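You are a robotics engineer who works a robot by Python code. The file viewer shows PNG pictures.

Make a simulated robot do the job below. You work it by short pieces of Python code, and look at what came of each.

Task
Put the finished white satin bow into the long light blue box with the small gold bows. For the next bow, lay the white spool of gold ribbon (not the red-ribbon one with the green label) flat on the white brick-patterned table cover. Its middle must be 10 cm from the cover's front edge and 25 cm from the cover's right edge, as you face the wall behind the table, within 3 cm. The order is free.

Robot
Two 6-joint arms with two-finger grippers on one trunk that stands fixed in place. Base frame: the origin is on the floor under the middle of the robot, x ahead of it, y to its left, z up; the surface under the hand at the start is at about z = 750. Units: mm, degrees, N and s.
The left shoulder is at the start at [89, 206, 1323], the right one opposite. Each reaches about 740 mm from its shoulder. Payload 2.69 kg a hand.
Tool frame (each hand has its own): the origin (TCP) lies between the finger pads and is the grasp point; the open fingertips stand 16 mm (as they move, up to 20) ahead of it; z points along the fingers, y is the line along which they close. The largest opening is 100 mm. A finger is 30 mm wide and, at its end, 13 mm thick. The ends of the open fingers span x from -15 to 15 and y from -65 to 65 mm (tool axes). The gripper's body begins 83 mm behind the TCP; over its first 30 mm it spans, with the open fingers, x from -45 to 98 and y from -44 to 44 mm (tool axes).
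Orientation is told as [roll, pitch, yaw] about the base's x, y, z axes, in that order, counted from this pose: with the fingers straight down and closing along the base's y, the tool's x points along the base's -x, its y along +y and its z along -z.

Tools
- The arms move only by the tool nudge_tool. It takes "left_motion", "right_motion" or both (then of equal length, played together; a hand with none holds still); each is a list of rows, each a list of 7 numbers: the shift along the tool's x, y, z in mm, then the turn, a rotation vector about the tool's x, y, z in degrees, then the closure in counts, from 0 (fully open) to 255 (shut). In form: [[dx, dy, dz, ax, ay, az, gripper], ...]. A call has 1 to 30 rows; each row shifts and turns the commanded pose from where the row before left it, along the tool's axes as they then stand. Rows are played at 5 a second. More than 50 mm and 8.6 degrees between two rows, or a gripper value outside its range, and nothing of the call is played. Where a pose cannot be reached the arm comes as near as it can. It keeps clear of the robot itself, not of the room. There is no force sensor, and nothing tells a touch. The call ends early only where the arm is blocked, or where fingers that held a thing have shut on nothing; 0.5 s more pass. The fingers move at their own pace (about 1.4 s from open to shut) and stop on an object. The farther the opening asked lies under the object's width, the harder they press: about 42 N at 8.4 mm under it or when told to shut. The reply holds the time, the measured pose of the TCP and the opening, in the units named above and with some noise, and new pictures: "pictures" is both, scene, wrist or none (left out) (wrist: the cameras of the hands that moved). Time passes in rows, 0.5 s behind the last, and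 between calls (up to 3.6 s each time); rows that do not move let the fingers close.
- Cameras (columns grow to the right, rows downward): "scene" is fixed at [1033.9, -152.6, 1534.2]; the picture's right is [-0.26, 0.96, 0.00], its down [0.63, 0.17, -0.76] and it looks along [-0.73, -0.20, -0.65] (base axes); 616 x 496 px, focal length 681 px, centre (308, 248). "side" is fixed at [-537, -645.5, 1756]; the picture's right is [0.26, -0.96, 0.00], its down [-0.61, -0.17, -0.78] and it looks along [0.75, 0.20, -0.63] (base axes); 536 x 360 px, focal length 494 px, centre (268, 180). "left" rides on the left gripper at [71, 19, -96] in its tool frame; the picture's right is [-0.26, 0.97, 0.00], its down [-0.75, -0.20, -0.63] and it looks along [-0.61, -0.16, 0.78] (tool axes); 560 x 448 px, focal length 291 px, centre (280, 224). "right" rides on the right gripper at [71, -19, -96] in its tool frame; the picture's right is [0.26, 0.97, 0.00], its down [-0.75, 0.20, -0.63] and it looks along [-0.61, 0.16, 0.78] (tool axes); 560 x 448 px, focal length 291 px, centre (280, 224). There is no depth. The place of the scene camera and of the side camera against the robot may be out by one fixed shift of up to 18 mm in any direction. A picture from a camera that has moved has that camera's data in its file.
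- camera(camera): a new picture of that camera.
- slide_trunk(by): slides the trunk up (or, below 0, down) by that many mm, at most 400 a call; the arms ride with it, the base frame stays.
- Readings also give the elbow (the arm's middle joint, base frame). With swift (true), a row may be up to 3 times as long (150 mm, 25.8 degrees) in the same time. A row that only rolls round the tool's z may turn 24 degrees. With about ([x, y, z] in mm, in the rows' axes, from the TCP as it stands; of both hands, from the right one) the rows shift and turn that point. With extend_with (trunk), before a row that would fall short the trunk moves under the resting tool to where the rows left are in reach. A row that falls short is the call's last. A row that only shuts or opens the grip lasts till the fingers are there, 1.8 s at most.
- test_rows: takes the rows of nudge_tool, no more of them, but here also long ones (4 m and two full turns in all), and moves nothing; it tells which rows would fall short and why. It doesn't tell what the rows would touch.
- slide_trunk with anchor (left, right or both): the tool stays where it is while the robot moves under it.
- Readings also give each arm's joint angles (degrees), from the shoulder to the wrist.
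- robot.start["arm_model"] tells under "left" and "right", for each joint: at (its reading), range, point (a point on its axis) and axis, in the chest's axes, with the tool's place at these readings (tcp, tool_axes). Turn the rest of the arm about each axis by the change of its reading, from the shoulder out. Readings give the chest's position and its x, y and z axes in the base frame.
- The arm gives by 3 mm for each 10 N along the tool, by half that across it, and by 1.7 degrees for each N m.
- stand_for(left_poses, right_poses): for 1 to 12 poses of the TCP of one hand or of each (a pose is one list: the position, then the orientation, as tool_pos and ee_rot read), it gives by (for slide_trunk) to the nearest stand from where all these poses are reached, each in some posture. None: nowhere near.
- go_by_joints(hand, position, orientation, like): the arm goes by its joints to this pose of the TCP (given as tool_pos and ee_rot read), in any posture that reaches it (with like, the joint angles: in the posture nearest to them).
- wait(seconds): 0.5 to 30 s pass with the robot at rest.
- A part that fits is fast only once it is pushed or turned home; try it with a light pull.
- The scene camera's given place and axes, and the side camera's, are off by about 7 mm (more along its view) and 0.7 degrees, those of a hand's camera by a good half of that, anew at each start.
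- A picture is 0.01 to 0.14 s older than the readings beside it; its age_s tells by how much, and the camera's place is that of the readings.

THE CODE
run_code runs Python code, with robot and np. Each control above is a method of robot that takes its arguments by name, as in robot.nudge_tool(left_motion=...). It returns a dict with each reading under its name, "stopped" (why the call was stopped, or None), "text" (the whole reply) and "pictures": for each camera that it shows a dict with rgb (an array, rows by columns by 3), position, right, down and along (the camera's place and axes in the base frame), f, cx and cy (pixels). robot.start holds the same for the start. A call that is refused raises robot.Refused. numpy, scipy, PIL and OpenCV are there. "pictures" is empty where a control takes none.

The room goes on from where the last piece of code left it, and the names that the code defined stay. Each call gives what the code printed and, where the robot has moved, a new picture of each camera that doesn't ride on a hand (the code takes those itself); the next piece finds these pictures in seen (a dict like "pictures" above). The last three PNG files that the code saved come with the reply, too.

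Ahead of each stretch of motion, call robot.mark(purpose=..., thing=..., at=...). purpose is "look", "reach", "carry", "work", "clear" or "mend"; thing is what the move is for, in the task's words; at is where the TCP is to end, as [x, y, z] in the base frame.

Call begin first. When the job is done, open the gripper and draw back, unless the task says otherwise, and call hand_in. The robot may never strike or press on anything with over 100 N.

Request:
begin()

```text
The code runs in /workdir/runs/start0.
time_s: 0.0
left_tool_pos: [522.8, -68.2, 1197.5]
left_ee_rot: [0.0, 0.0, 0.0]
left_width: 99.9
left_joint angles: [93.6, -5.0, 0.0, 27.9, -161.2, 113.3, -149.0]
left_elbow: [352.8, 89.9, 1333.5]
right_tool_pos: [303.0, -412.0, 1071.1]
right_ee_rot: [0.1, 0.0, 0.0]
right_width: 100.1
right_joint angles: [-17.9, 103.7, 0.0, 134.7, 87.7, -67.8, 41.8]
right_elbow: [87.3, -493.8, 1367.4]
trunk travel left (down, up): [-862.0, 78.0]
chest position: [0.4, -0.3, 1304.6]
chest axes: [[1.0, 0.0, -0.0001], [0.0, 1.0, 0.0002], [0.0001, -0.0002, 1.0]]
at 0 s; pictures: scene, side
```

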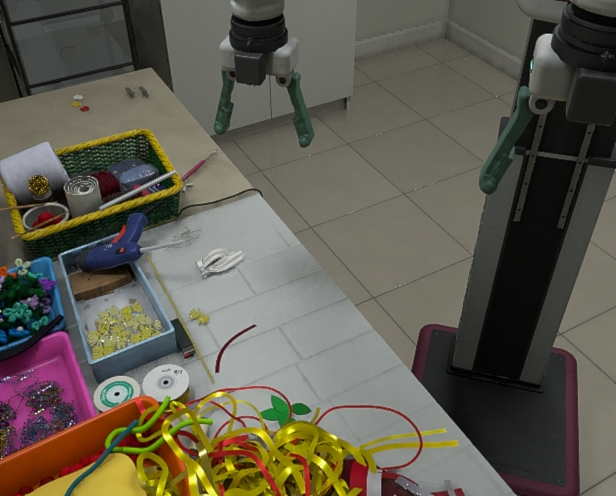

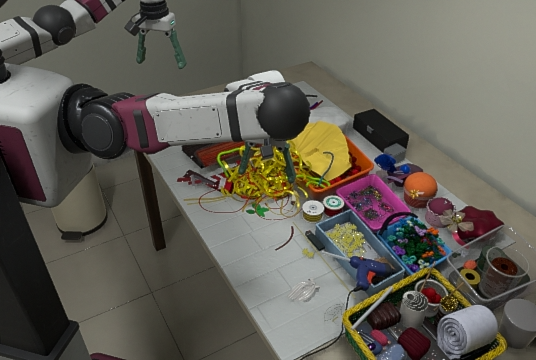

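```python
from PIL import Image
import cv2
print(robot.start.keys())
pics={}
for c in ['scene','side','left','right']:
    r=robot.camera(camera=c)
    p=r['pictures'][c]; pics[c]=p
    print(c,{k:v for k,v in p.items() if k!='rgb'})
def save(p,name,box=None,s=2):
    im=Image.fromarray(p['rgb'])
    if box: im=im.crop(box)
    im=im.resize((int(im.width*s),int(im.height*s)),Image.BICUBIC); im.save(name)
save(pics['left'],'l.png');save(pics['right'],'r.png');save(pics['scene'],'s.png',(0,150,330,450),4)
print(robot.start['arm_model'])
```

```text
dict_keys(['stopped', 'text', 'time_s', 'left_tool_pos', 'left_ee_rot', 'left_width', 'left_joint angles', 'left_elbow', 'right_tool_pos', 'right_ee_rot', 'right_width', 'right_joint angles', 'right_elbow', 'trunk travel left (down, up)', 'chest position', 'chest axes', 'pictures', 'arm_model'])
scene {'position': array([1033.9, -152.6, 1534.2]), 'right': array([-0.2622,  0.965 ,  0.    ]), 'down': array([ 0.629 ,  0.1709, -0.7584]), 'along': array([-0.7318, -0.1989, -0.6518]), 'f': 681.4, 'cx': 308.0, 'cy': 248.0, 'age_s': 0.13}
side {'position': array([-537. , -645.5, 1756. ]), 'right': array([ 0.2624, -0.965 ,  0.    ]), 'down': array([-0.6073, -0.1651, -0.7771]), 'along': array([ 0.7499,  0.2039, -0.6293]), 'f': 494.5, 'cx': 268.0, 'cy': 180.0, 'age_s': 0.126}
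left {'position': array([ 452.2,  -50.7, 1292.6]), 'right': array([0.2573, 0.9663, 0.0012]), 'down': array([ 0.7503, -0.2006,  0.6299]), 'along': array([ 0.609 , -0.1611, -0.7766]), 'f': 291.3, 'cx': 280.0, 'cy': 224.0, 'age_s': 0.107}
right {'position': array([ 232.4, -430.5, 1165.8]), 'right': array([-2.566e-01,  9.665e-01, -1.000e-04]), 'down': array([0.7517, 0.1996, 0.6285]), 'along': array([ 0.6075,  0.1612, -0.7778]), 'f': 291.3, 'cx': 280.0, 'cy': 224.0, 'age_s': 0.117}
{'left': {'at': [93.63, -5.03, 0.0, 27.85, -161.16, 113.32, -148.99], 'range': [[-66.0, 170.0], [-23.0, 147.0], [0.0, 0.0], [2.0, 144.0], [-164.0, 164.0], [-115.0, 115.0], [-172.0, 172.0]], 'point': [[69.8, 148.3, 0.0], [88.8, 206.6, 19.3], [168.5, 173.9, 14.5], [352.8, 89.6, 29.6], [425.5, 56.3, 35.5], [522.2, -68.1, 98.9], [522.2, -68.1, 43.9]], 'axis': [[0.0, -0.9554, -0.2953], [-0.0635, -0.2947, 0.9535], [0.0, 0.0, 0.0], [-0.3774, -0.8774, -0.2963], [-0.7872, 0.4725, -0.3963], [0.5147, 0.8574, -0.0002], [-0.0003, 0.0004, 1.0]], 'slides': [False, False, False, False, False, False, False], 'tcp': [522.2, -68.2, -106.1], 'tool_axes': [[-1.0, -0.0006, -0.0003], [-0.0006, 1.0, -0.0004], [0.0003, -0.0004, -1.0]]}, 'right': {'at': [-17.93, 103.67, 0.0, 134.66, 87.73, -67.83, 41.84], 'range': [[-66.0, 170.0], [-23.0, 147.0], [0.0, 0.0], [2.0, 144.0], [-164.0, 164.0], [-115.0, 115.0], [-172.0, 172.0]], 'point': [[69.8, -147.7, 0.1], [64.0, -211.7, 1.0], [62.3, -295.5, 21.6], [84.7, -493.4, 61.7], [154.7, -467.7, 32.3], [303.1, -411.2, -28.0], [303.1, -411.2, -83.0]], 'axis': [[0.0, -0.9553, 0.2957], [-0.9515, 0.091, 0.2939], [0.0, 0.0, 0.0], [0.3071, 0.2221, 0.9254], [0.6901, 0.6176, -0.3773], [0.667, -0.7451, 0.0003], [0.0003, -0.0001, -1.0]], 'slides': [False, False, False, False, False, False, False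], 'tcp': [303.2, -411.3, -233.0], 'tool_axes': [[-1.0, 0.0, -0.0003], [0.0, 1.0, -0.0001], [0.0003, -0.0001, -1.0]]}}
at 0 s; pictures: l.png, r.png, s.png
```

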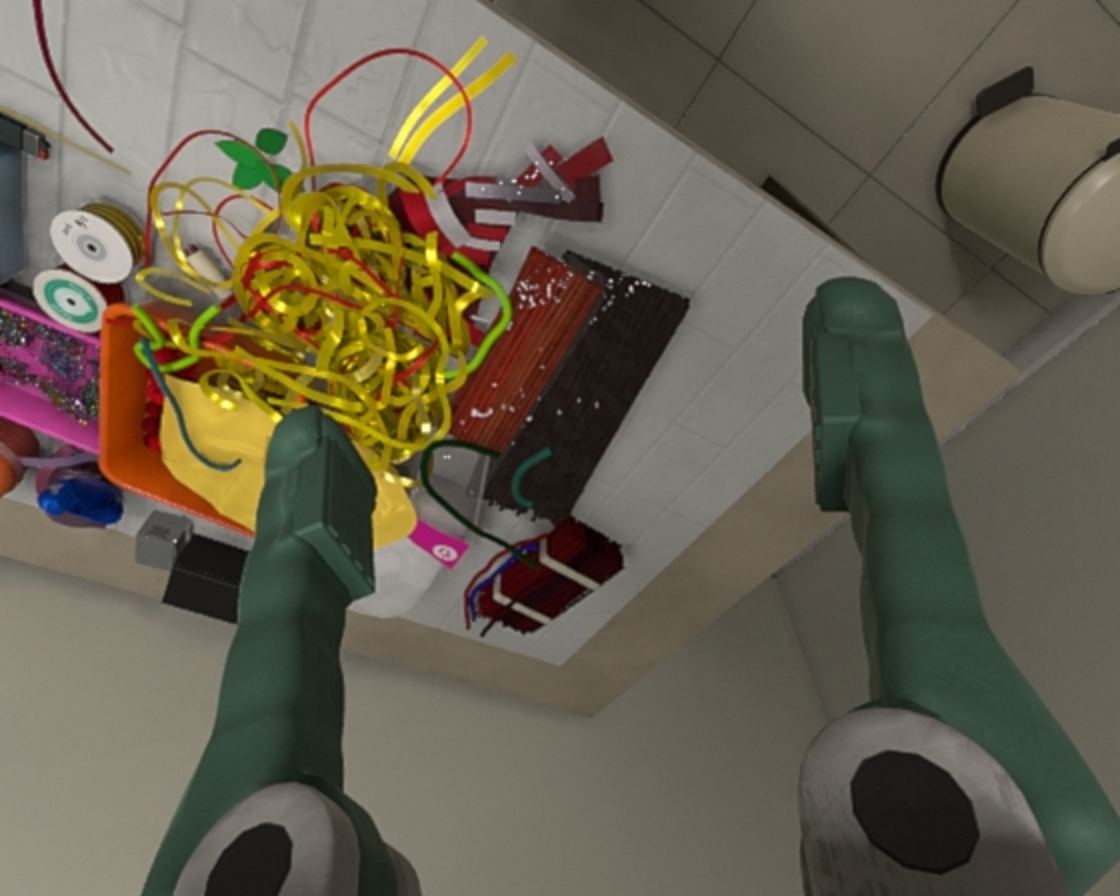

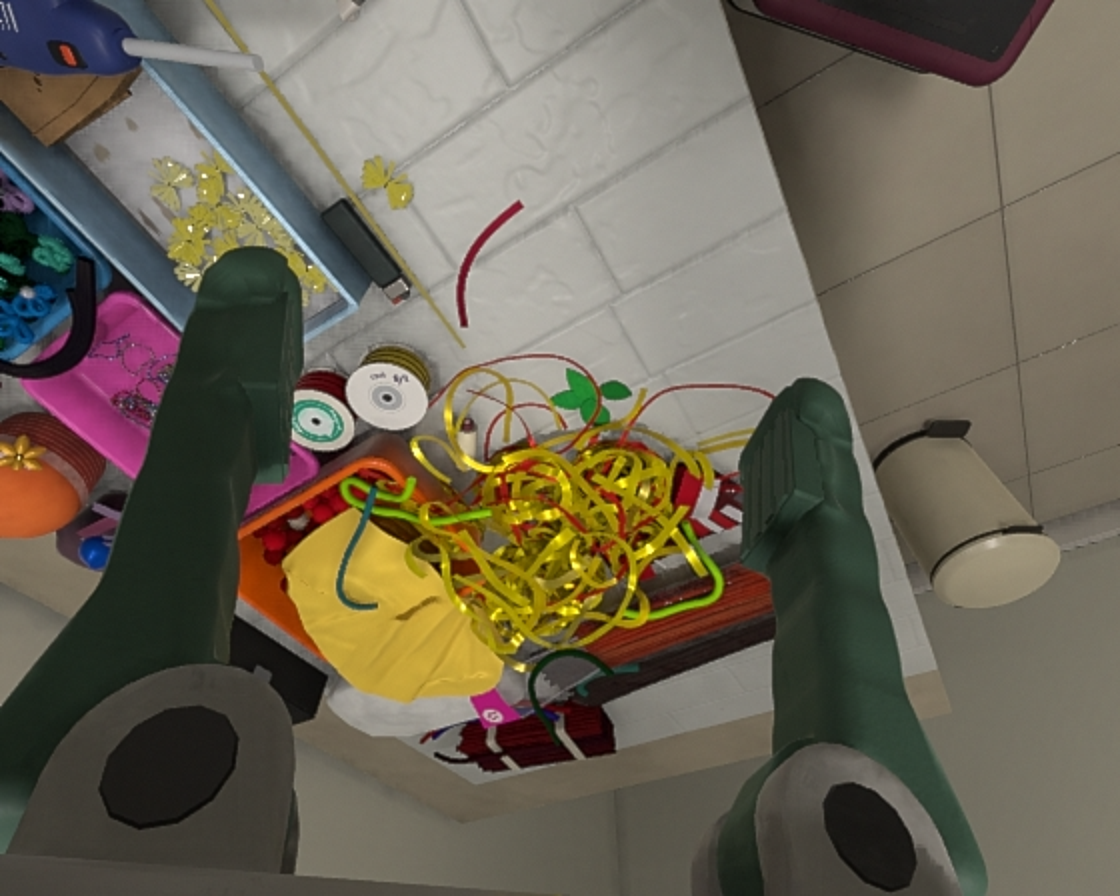

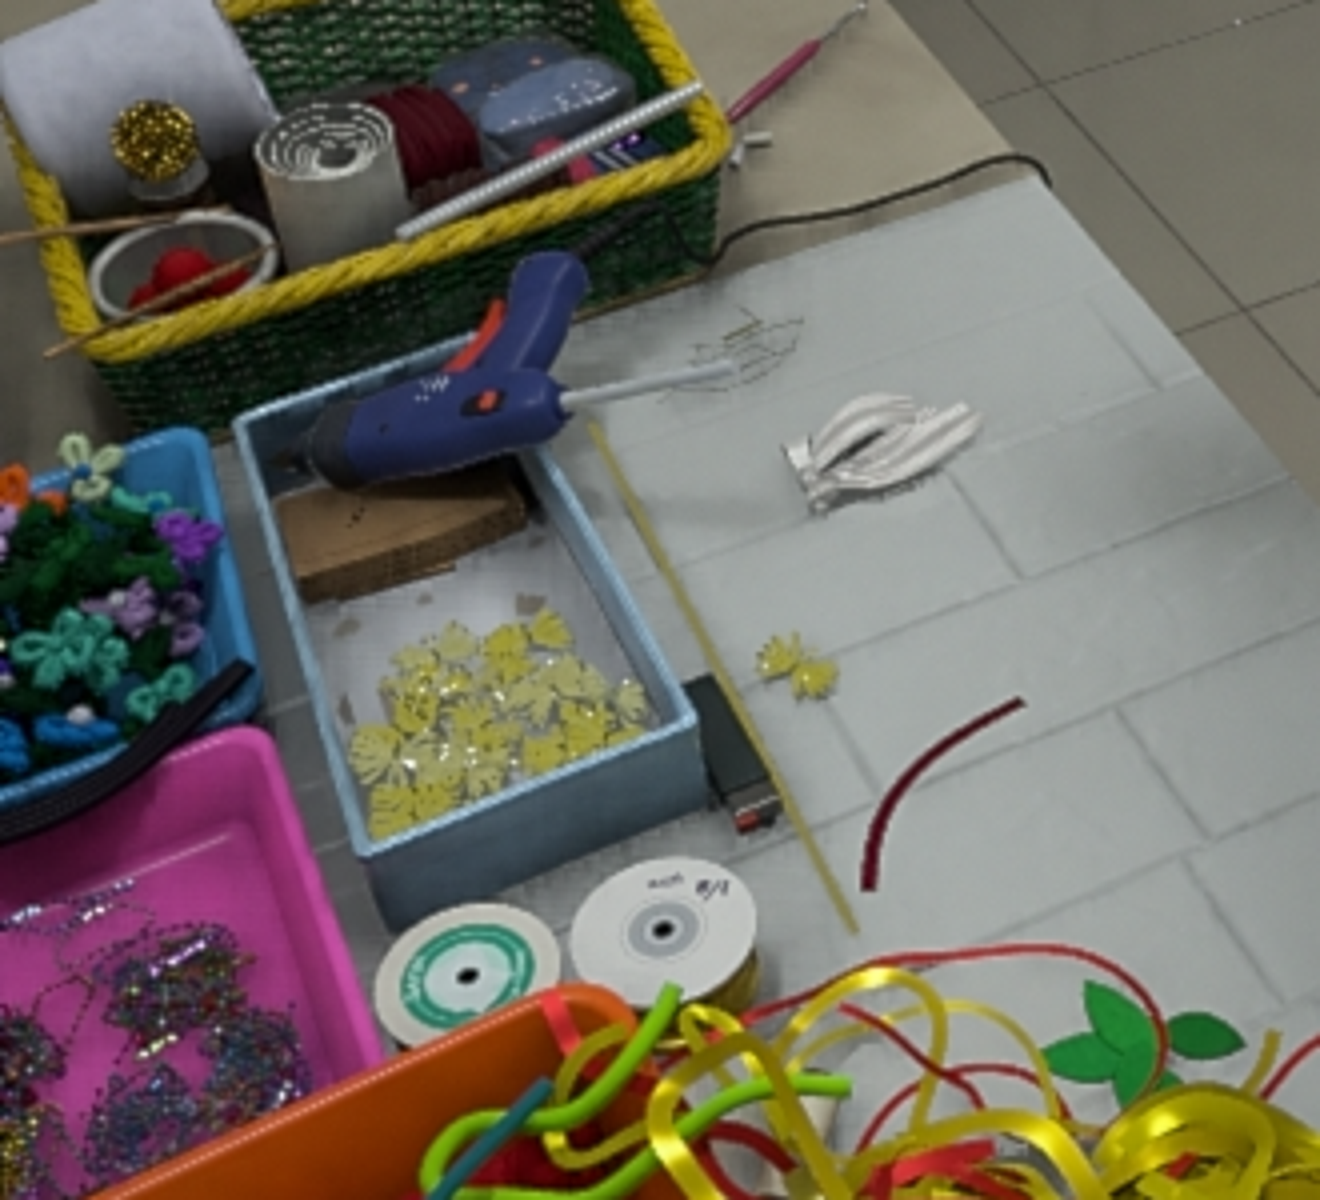

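```python
def ray(p,u,v):
    d=np.array(p['along'])+np.array(p['right'])*(u-p['cx'])/p['f']+np.array(p['down'])*(v-p['cy'])/p['f']
    return np.array(p['position'],float),d/np.linalg.norm(d)
def onz(p,u,v,z):
    o,d=ray(p,u,v); return o+d*(z-o[2])/d[2]
def proj(p,X):
    d=np.array(X,float)-p['position']; a=d@p['along']
    return np.array([p['cx']+p['f']*(d@p['right'])/a,p['cy']+p['f']*(d@p['down'])/a])
def tri(obs):
    A=np.zeros((3,3));b=np.zeros(3)
    for p,u,v in obs:
        o,d=ray(p,u,v);M=np.eye(3)-np.outer(d,d);A+=M;b+=M@o
    X=np.linalg.solve(A,b)
    return X,[np.round(proj(p,X)-[u,v],1) for p,u,v in obs]
from PIL import ImageDraw
def saveg(p,name,box,s,step=20,pts=None):
    im=Image.fromarray(p['rgb']).crop(box)
    im=im.resize((int(im.width*s),int(im.height*s)),Image.BICUBIC)
    d=ImageDraw.Draw(im)
    for u in range((box[0]//step+1)*step,box[2],step):
        x=(u-box[0])*s; d.line([(x,0),(x,8)],fill='red'); d.text((x+2,8),str(u),fill='red')
    for v in range((box[1]//step+1)*step,box[3],step):
        y=(v-box[1])*s; d.line([(0,y),(8,y)],fill='red'); d.text((10,y-4),str(v),fill='red')
    if pts is not None:
        for X in pts:
            u,v=proj(p,X);x=(u-box[0])*s;y=(v-box[1])*s
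            d.ellipse([x-2,y-2,x+2,y+2],fill='cyan')
    im.save(name)
saveg(pics['side'],'a.png',(170,170,420,360),5)
saveg(pics['right'],'b.png',(100,60,340,260),5)
saveg(pics['left'],'c.png',(0,0,200,200),6)
np.set_printoptions(precision=1,suppress=True)
S,D,L,R=[pics[c] for c in ['scene','side','left','right']]
print('spool',tri([(S,662/4,150+929/4),(L,46,123.5),(R,194,199)]))
print('spool2',tri([(S,467/4,150+976/4),(L,35.5,150),(R,159.5,211)]))
print('red end',tri([(S,869/4,150+890/4),(L,56,75.5),(R,232,163)]))
```

```text
spool (array([ 520.2, -495. ,  784.4]), [array([-0.5,  2.4]), array([-2.6, -2.8]), array([-0. ,  2.1])])
spool2 (array([ 556.7, -548.1,  786.7]), [array([0.2, 2.3]), array([-2.1, -2.2]), array([-0.7,  2. ])])
red end (array([ 460.8, -447. ,  750.4]), [array([-1.5,  2. ]), array([-2.7, -3.4]), array([0.7, 2.2])])
at 0 s; pictures: a.png, b.png, c.png
```

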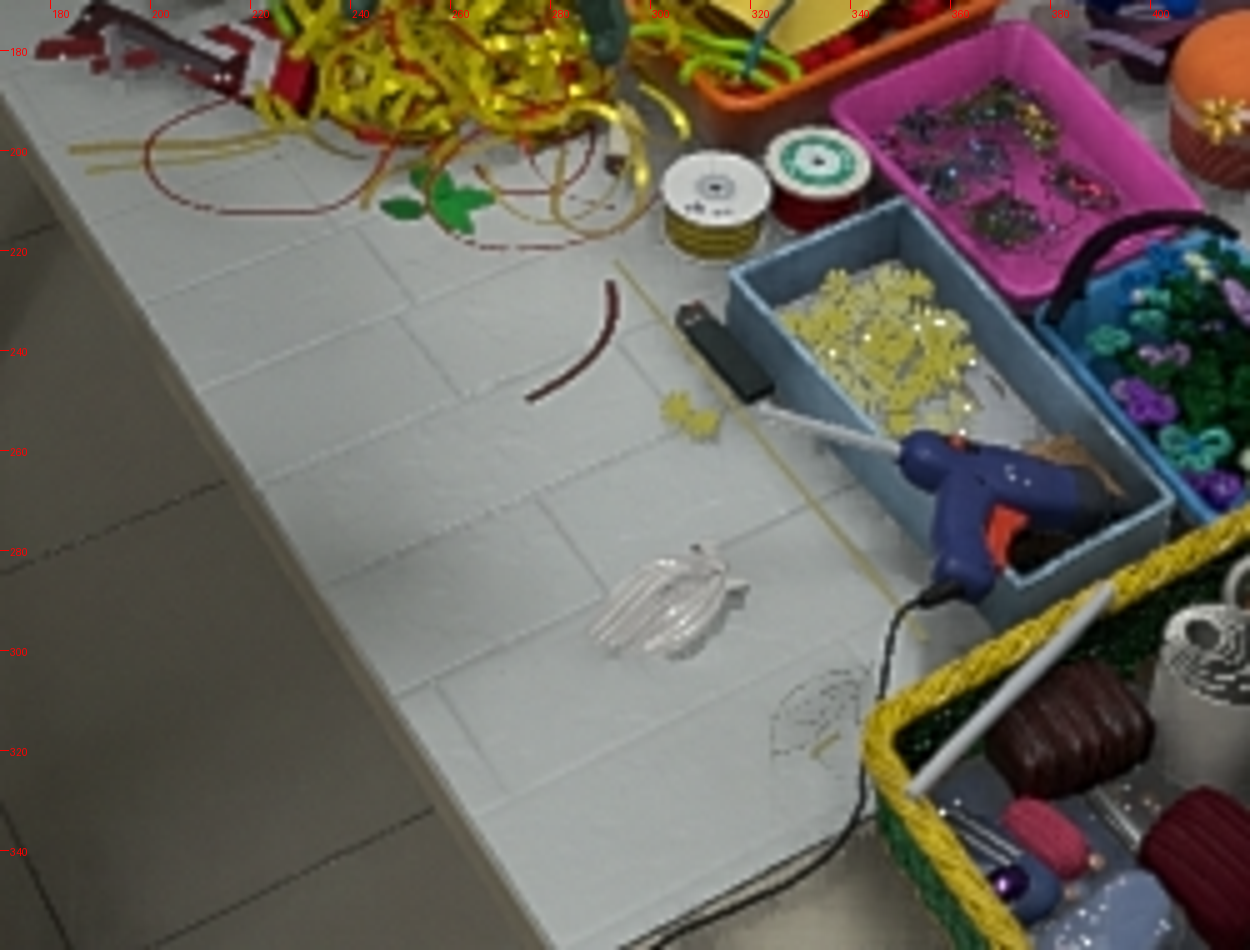

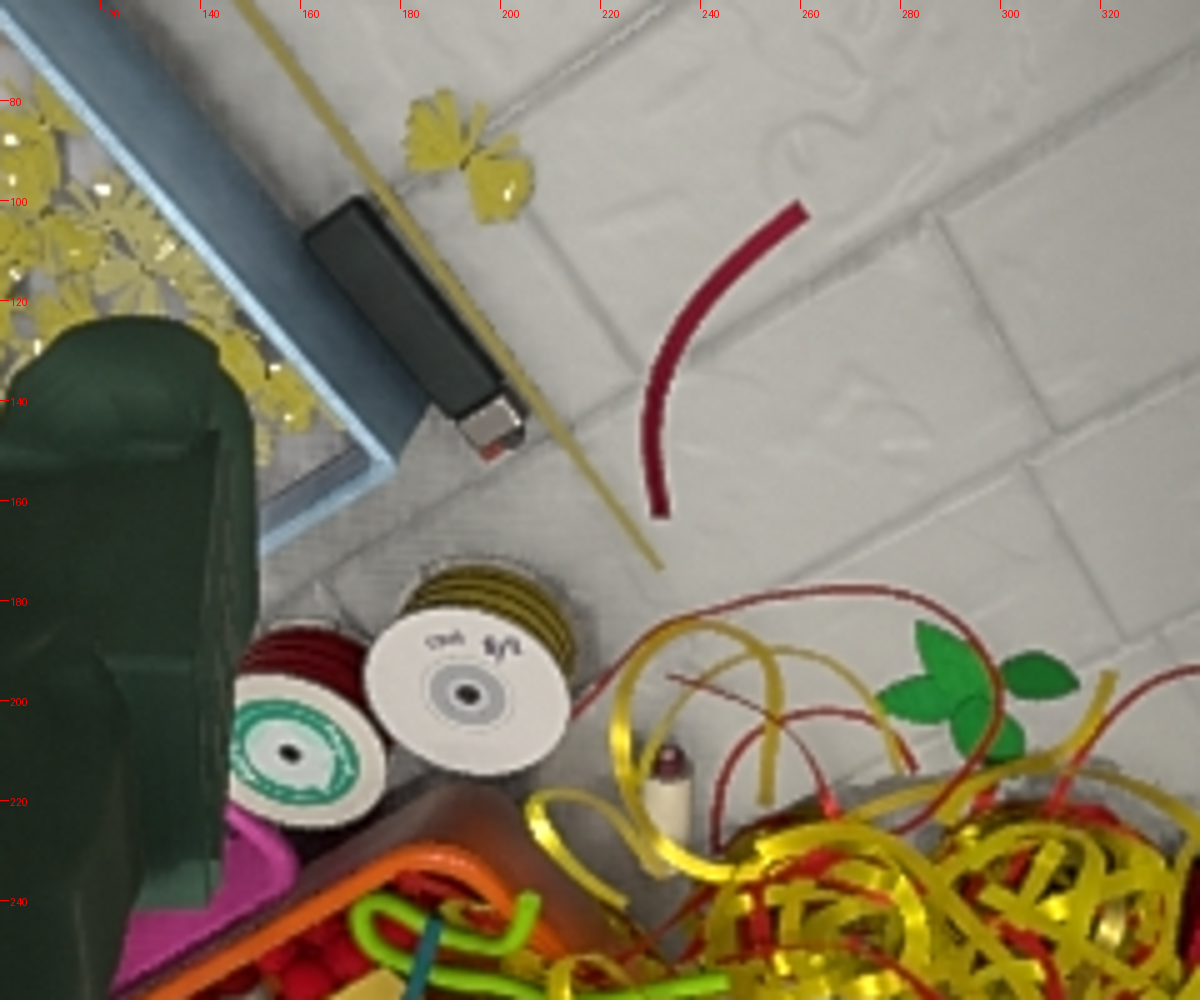

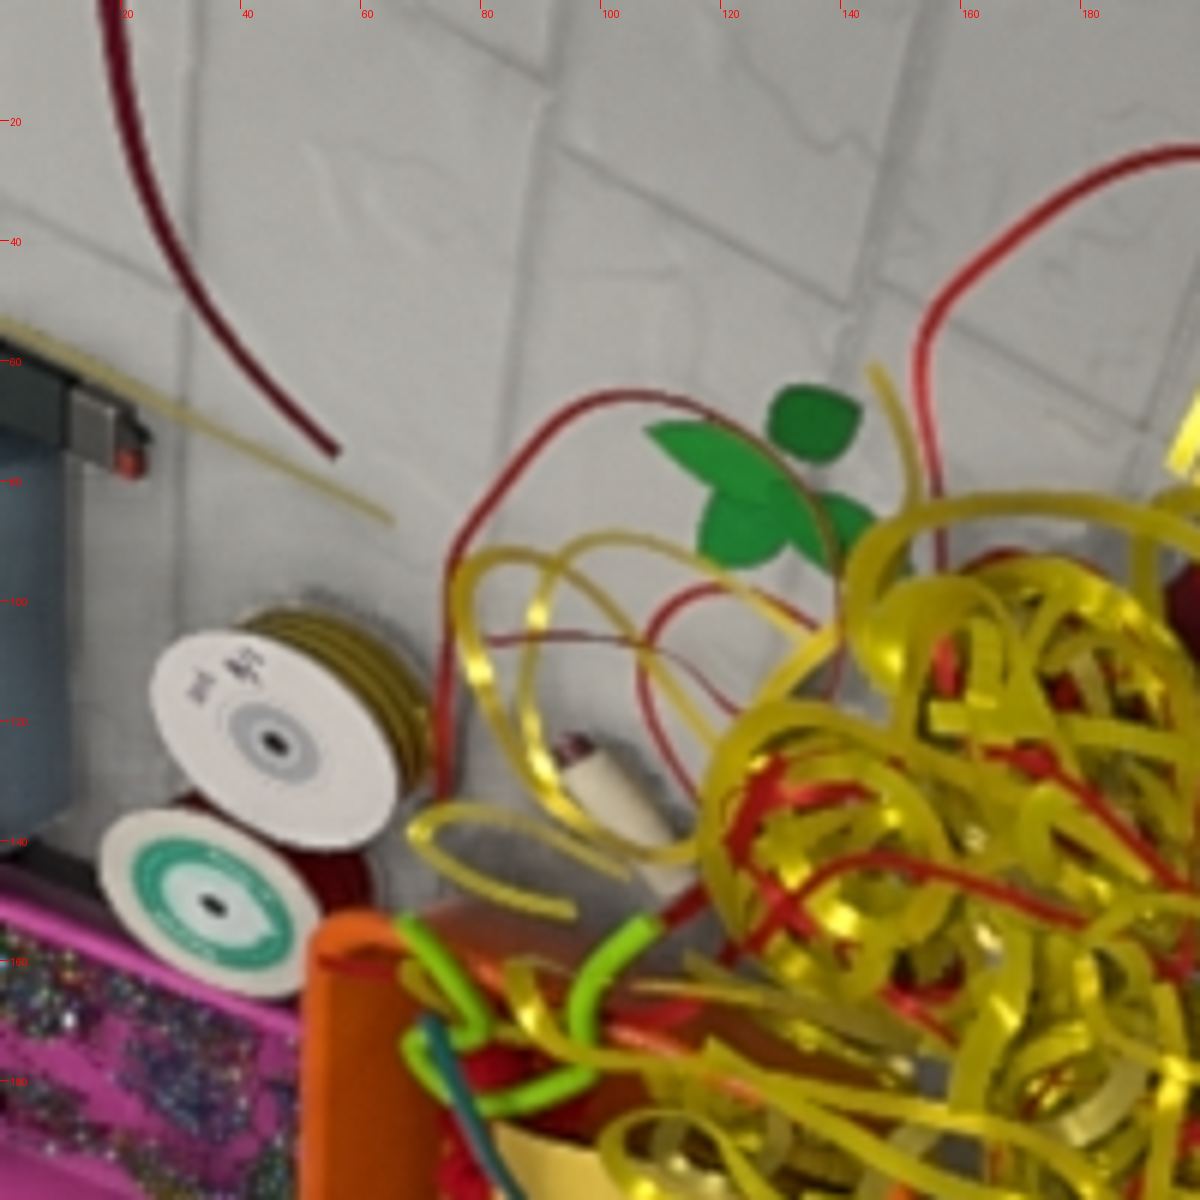

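```python
from scipy.optimize import least_squares
from scipy.spatial.transform import Rotation as Rot
s_=lambda x,y:('S',x/4,150+y/4); d_=lambda x,y:('D',170+x/5,170+y/5); r_=lambda x,y:('R',100+x/5,60+y/5); l_=lambda x,y:('L',x/6,y/6)
P={
'gs':([s_(662,929),d_(716,187),r_(468,694),l_(275,743)],0),
'rs':([s_(467,976),d_(818,160),r_(290,753),l_(213,905)],0),
'r1':([s_(869,890),d_(611,281),r_(660,517),l_(337,454)],1),
'r2':([s_(1023,702),d_(527,400),r_(804,208)],1),
'y1':([s_(856,933),d_(615,260),r_(661,568),l_(394,522)],1),
'lt':([s_(1087,981),d_(470,234),r_(918,620),l_(643,431)],0),
'lc':([s_(1205,1036),d_(402,208),r_(1038,675),l_(814,423)],0),
'bc':([s_(693,718),d_(733,272),r_(392,465)],0),
'bc2':([s_(362,853),d_(903,200)],0),
'bc3':([s_(237,420),d_(1172,497)],0),
'gb':([s_(797,668),d_(690,415),r_(469,157)],0),
'j1':([s_(1117,708),d_(468,397),r_(935,213)],1),
'j2':([s_(1208,838),d_(398,315),r_(1060,430),l_(550,90)],1),
'j3':([s_(1022,578),d_(538,497)],1),
'c1':([('L',466,157.5),('R',469,335)],1),
'c2':([('L',281,332.5),('R',237.5,391.5)],1),
'ye1':([('L',242.5,19.5),('S',446,430.5),d_(87,171)],0),
'ye2':([('L',256.5,28.5),('S',458,443),d_(69,150)],0),
'glue':([s_(737,370),d_(755,405),('R',131,31.5)],0),
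}
cams={'S':S,'D':D,'L':L,'R':R}
def adj(p,x):
    q=dict(p);Rm=Rot.from_rotvec(np.radians(x[3:])).as_matrix()
    q['position']=p['position']+x[:3]
    for k in['right','down','along']:q[k]=Rm@p[k]
    return q
names=list(P)
X0=np.array([tri([(cams[c],u,v) for c,u,v in P[n][0]])[0] for n in names])
def res(x):
    cs={c:adj(cams[c],x[6*i:6*i+6]) for i,c in enumerate('SDLR')}
    sh=x[24:27];zt=x[27];X=x[28:].reshape(-1,3);r=[]
    for n,Xi in zip(names,X):
        for c,u,v in P[n][0]: r+=list((proj(cs[c],Xi)-[u,v])/0.5)
        if P[n][1]: r.append((Xi[2]-zt)/1)
    for i,c in enumerate('SDLR'):
        if c in 'SD': r+=list((x[6*i:6*i+3]-sh)/5)+list(x[6*i+3:6*i+6]/0.45)
        else: r+=list(x[6*i:6*i+3]/2.5)+list(x[6*i+3:6*i+6]/0.3)
    r+=list(sh/9);r.append((zt-750)/5)
    return np.array(r)
sol=least_squares(res,np.r_[np.zeros(27),750,X0.ravel()],loss='soft_l1')
x=sol.x;print(sol.cost,x[:24].reshape(4,6).round(2),x[24:28])
for n,Xi in zip(names,x[28:].reshape(-1,3)):print(n,Xi)
C={c:adj(cams[c],x[6*i:6*i+6]) for i,c in enumerate('SDLR')};zt=x[27]
def ortho(p,z,xr,yr,s,name=None,step=50):
    # up = +x, left = +y
    xs=xr[1]-(np.arange(int((xr[1]-xr[0])*s))+.5)/s; ys=yr[1]-(np.arange(int((yr[1]-yr[0])*s))+.5)/s
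    Y,X=np.meshgrid(ys,xs);d=np.stack([X,Y,np.full_like(X,z)],-1)-p['position'];a=d@p['along']
    u=p['cx']+p['f']*(d@p['right'])/a-.5;v=p['cy']+p['f']*(d@p['down'])/a-.5
    u[a<0]=-10
    im=Image.fromarray(cv2.remap(p['rgb'],u.astype('f4'),v.astype('f4'),cv2.INTER_CUBIC))
    dr=ImageDraw.Draw(im)
    for xx in range(int(np.ceil(xr[0]/step))*step,xr[1],step):
        dr.text((0,(xr[1]-xx)*s-5),str(xx),fill='red')
        for yy in range(int(np.ceil(yr[0]/step))*step,yr[1],step):
            a,b=(yr[1]-yy)*s,(xr[1]-xx)*s; dr.line([a-3,b,a+3,b],fill='red');dr.line([a,b-3,a,b+3],fill='red')
    for yy in range(int(np.ceil(yr[0]/step))*step,yr[1],step): dr.text(((yr[1]-yy)*s-10,0),str(yy),fill='red')
    if name: im.save(name)
    return im
ortho(C['S'],zt,(-50,700),(-950,-100),1.4,'a.png');ortho(C['D'],zt,(-50,700),(-950,-100),1.4,'b.png');ortho(C['R'],zt,(-50,700),(-950,-100),1.4,'c.png')
```

```text
16.40317133082246 [[-4.8  0.8 -3.7 -0.  -0.3  0.3]
 [-9.7 -0.7  0.1 -0.2 -0.   0. ]
 [-1.9 -1.7 -0.1  0.   0.  -0.2]
 [ 3.   1.7 -0.1 -0.  -0.5 -0.1]] [ -6.2   0.   -1.5 751.2]
gs [ 522.1 -495.   786.1]
rs [ 558.8 -548.8  788.3]
r1 [ 463.3 -446.8  752. ]
r2 [ 361.4 -423.2  751.4]
y1 [ 482.2 -444.2  751.5]
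lt [ 480.1 -358.9  752.1]
lc [ 491.  -313.   751.3]
bc [ 441.3 -518.2  799.3]
bc2 [ 527.5 -603.1  797.4]
bc3 [ 340.5 -763.5  799. ]
gb [ 370.6 -512.4  755. ]
j1 [ 354.  -388.3  750.9]
j2 [ 406.3 -335.3  750.6]
j3 [ 296.4 -445.7  750.9]
c1 [804.9 241.9 751.4]
c2 [1337.2 -289.8  750.7]
ye1 [ 471.7 -117.1  750.4]
ye2 [487.8 -99.7 751.6]
glue [ 303.5 -554.9  843. ]
at 0 s; pictures: a.png, b.png, c.png
```

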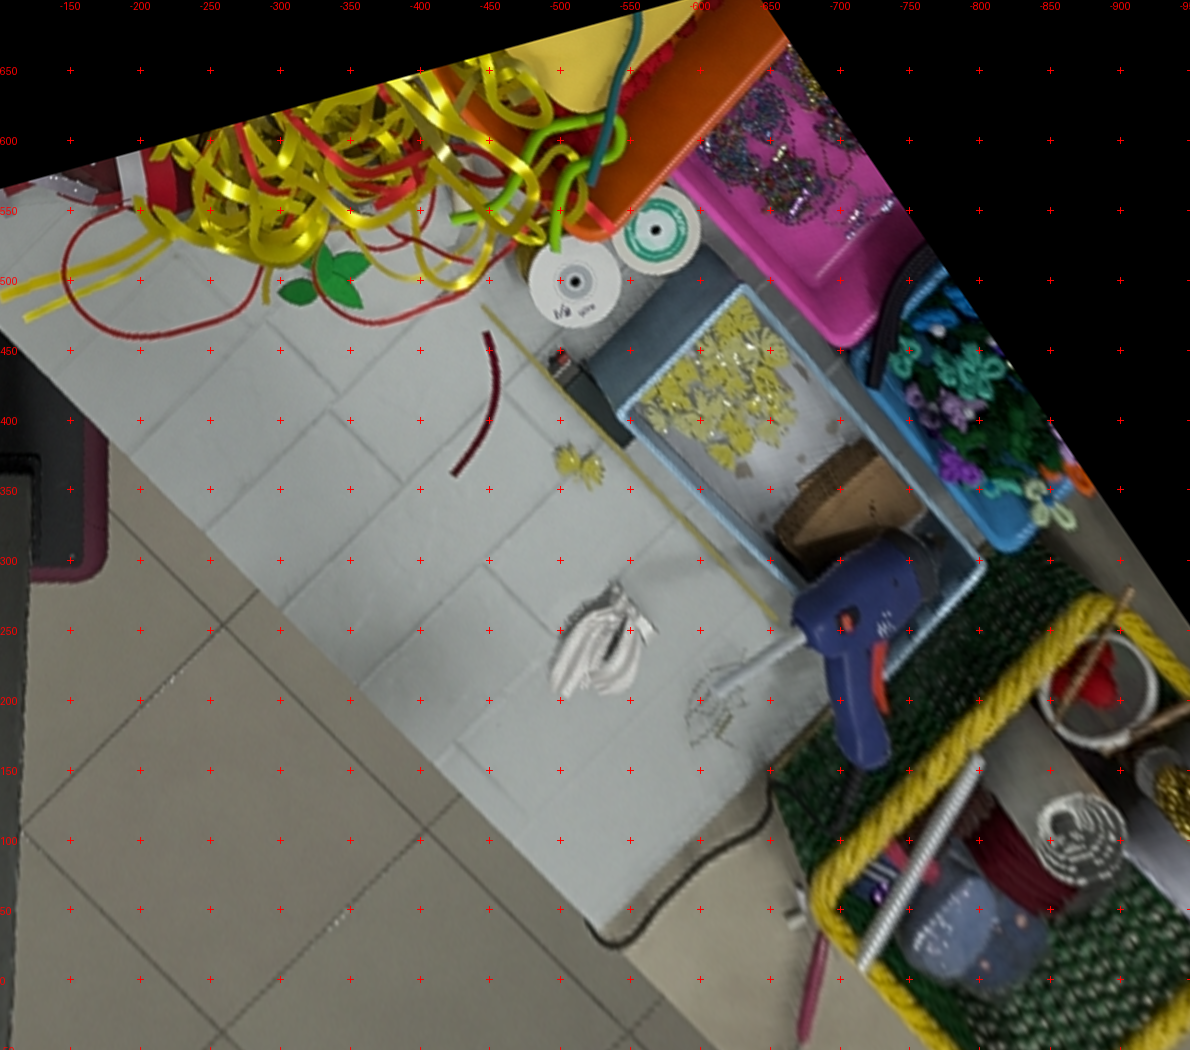

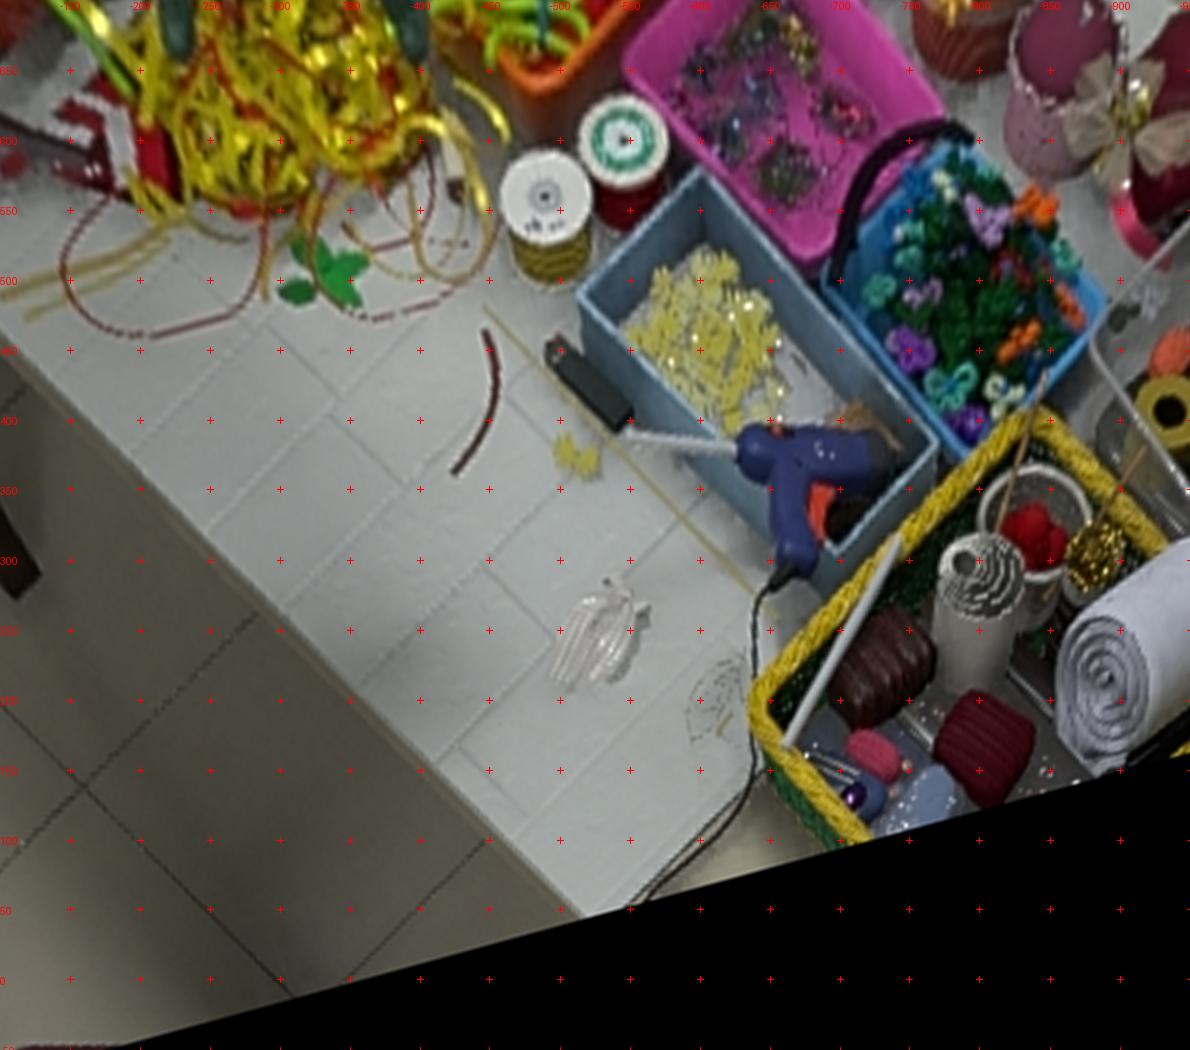

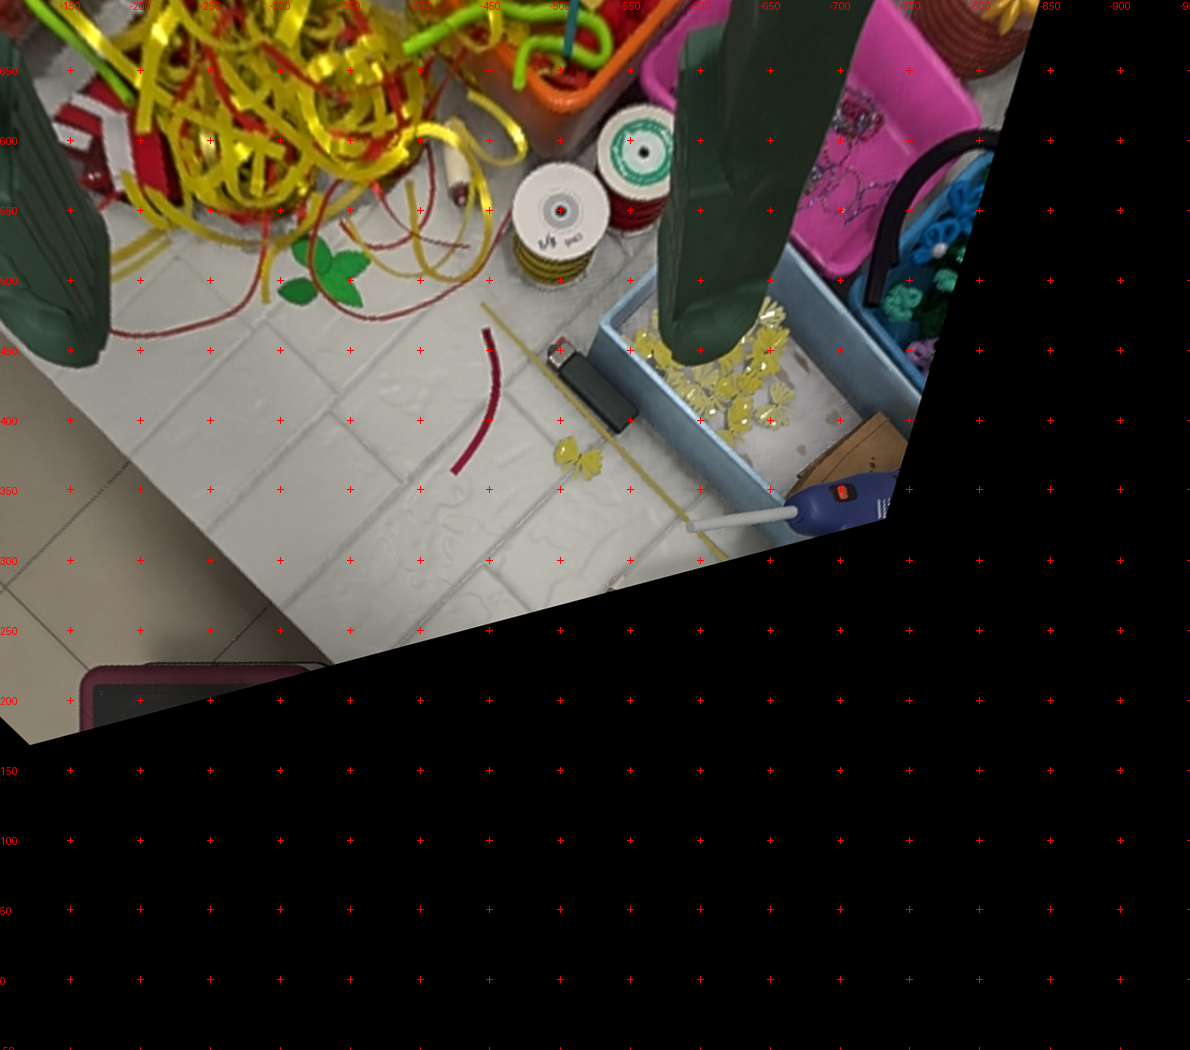

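```python
def mosaic(ims,name,cols=2):
    w,h=ims[0].size;rows=(len(ims)+cols-1)//cols
    M=Image.new('RGB',(w*cols,h*rows))
    for i,im in enumerate(ims):M.paste(im,((i%cols)*w,(i//cols)*h))
    M.save(name)
mosaic([ortho(C[c],786,(430,650),(-610,-390),3,step=20) for c in 'SDLR'],'a.png')
mosaic([ortho(C[c],815,(430,650),(-610,-390),3,step=20) for c in 'SDLR'],'b.png')
def avg(c,n=8):
    a=[robot.camera(camera=c)['pictures'][c] for i in range(n)]
    q=dict(a[0]);q['rgb']=np.mean([p['rgb'] for p in a],0).round().astype('u1')
    for k in['position','right','down','along']:q[k]=np.mean([p[k] for p in a],0)
    return q
cal={c:x[6*i:6*i+6].copy() for i,c in enumerate('SDLR')}
S0=adj(avg('scene'),cal['S']);D0=adj(avg('side'),cal['D'])
mosaic([ortho(p,760,(180,310),(-590,-460),5,step=20) for p in (S0,D0)],'c.png')
```

```text
at 0 s; pictures: a.png, b.png, c.png
```

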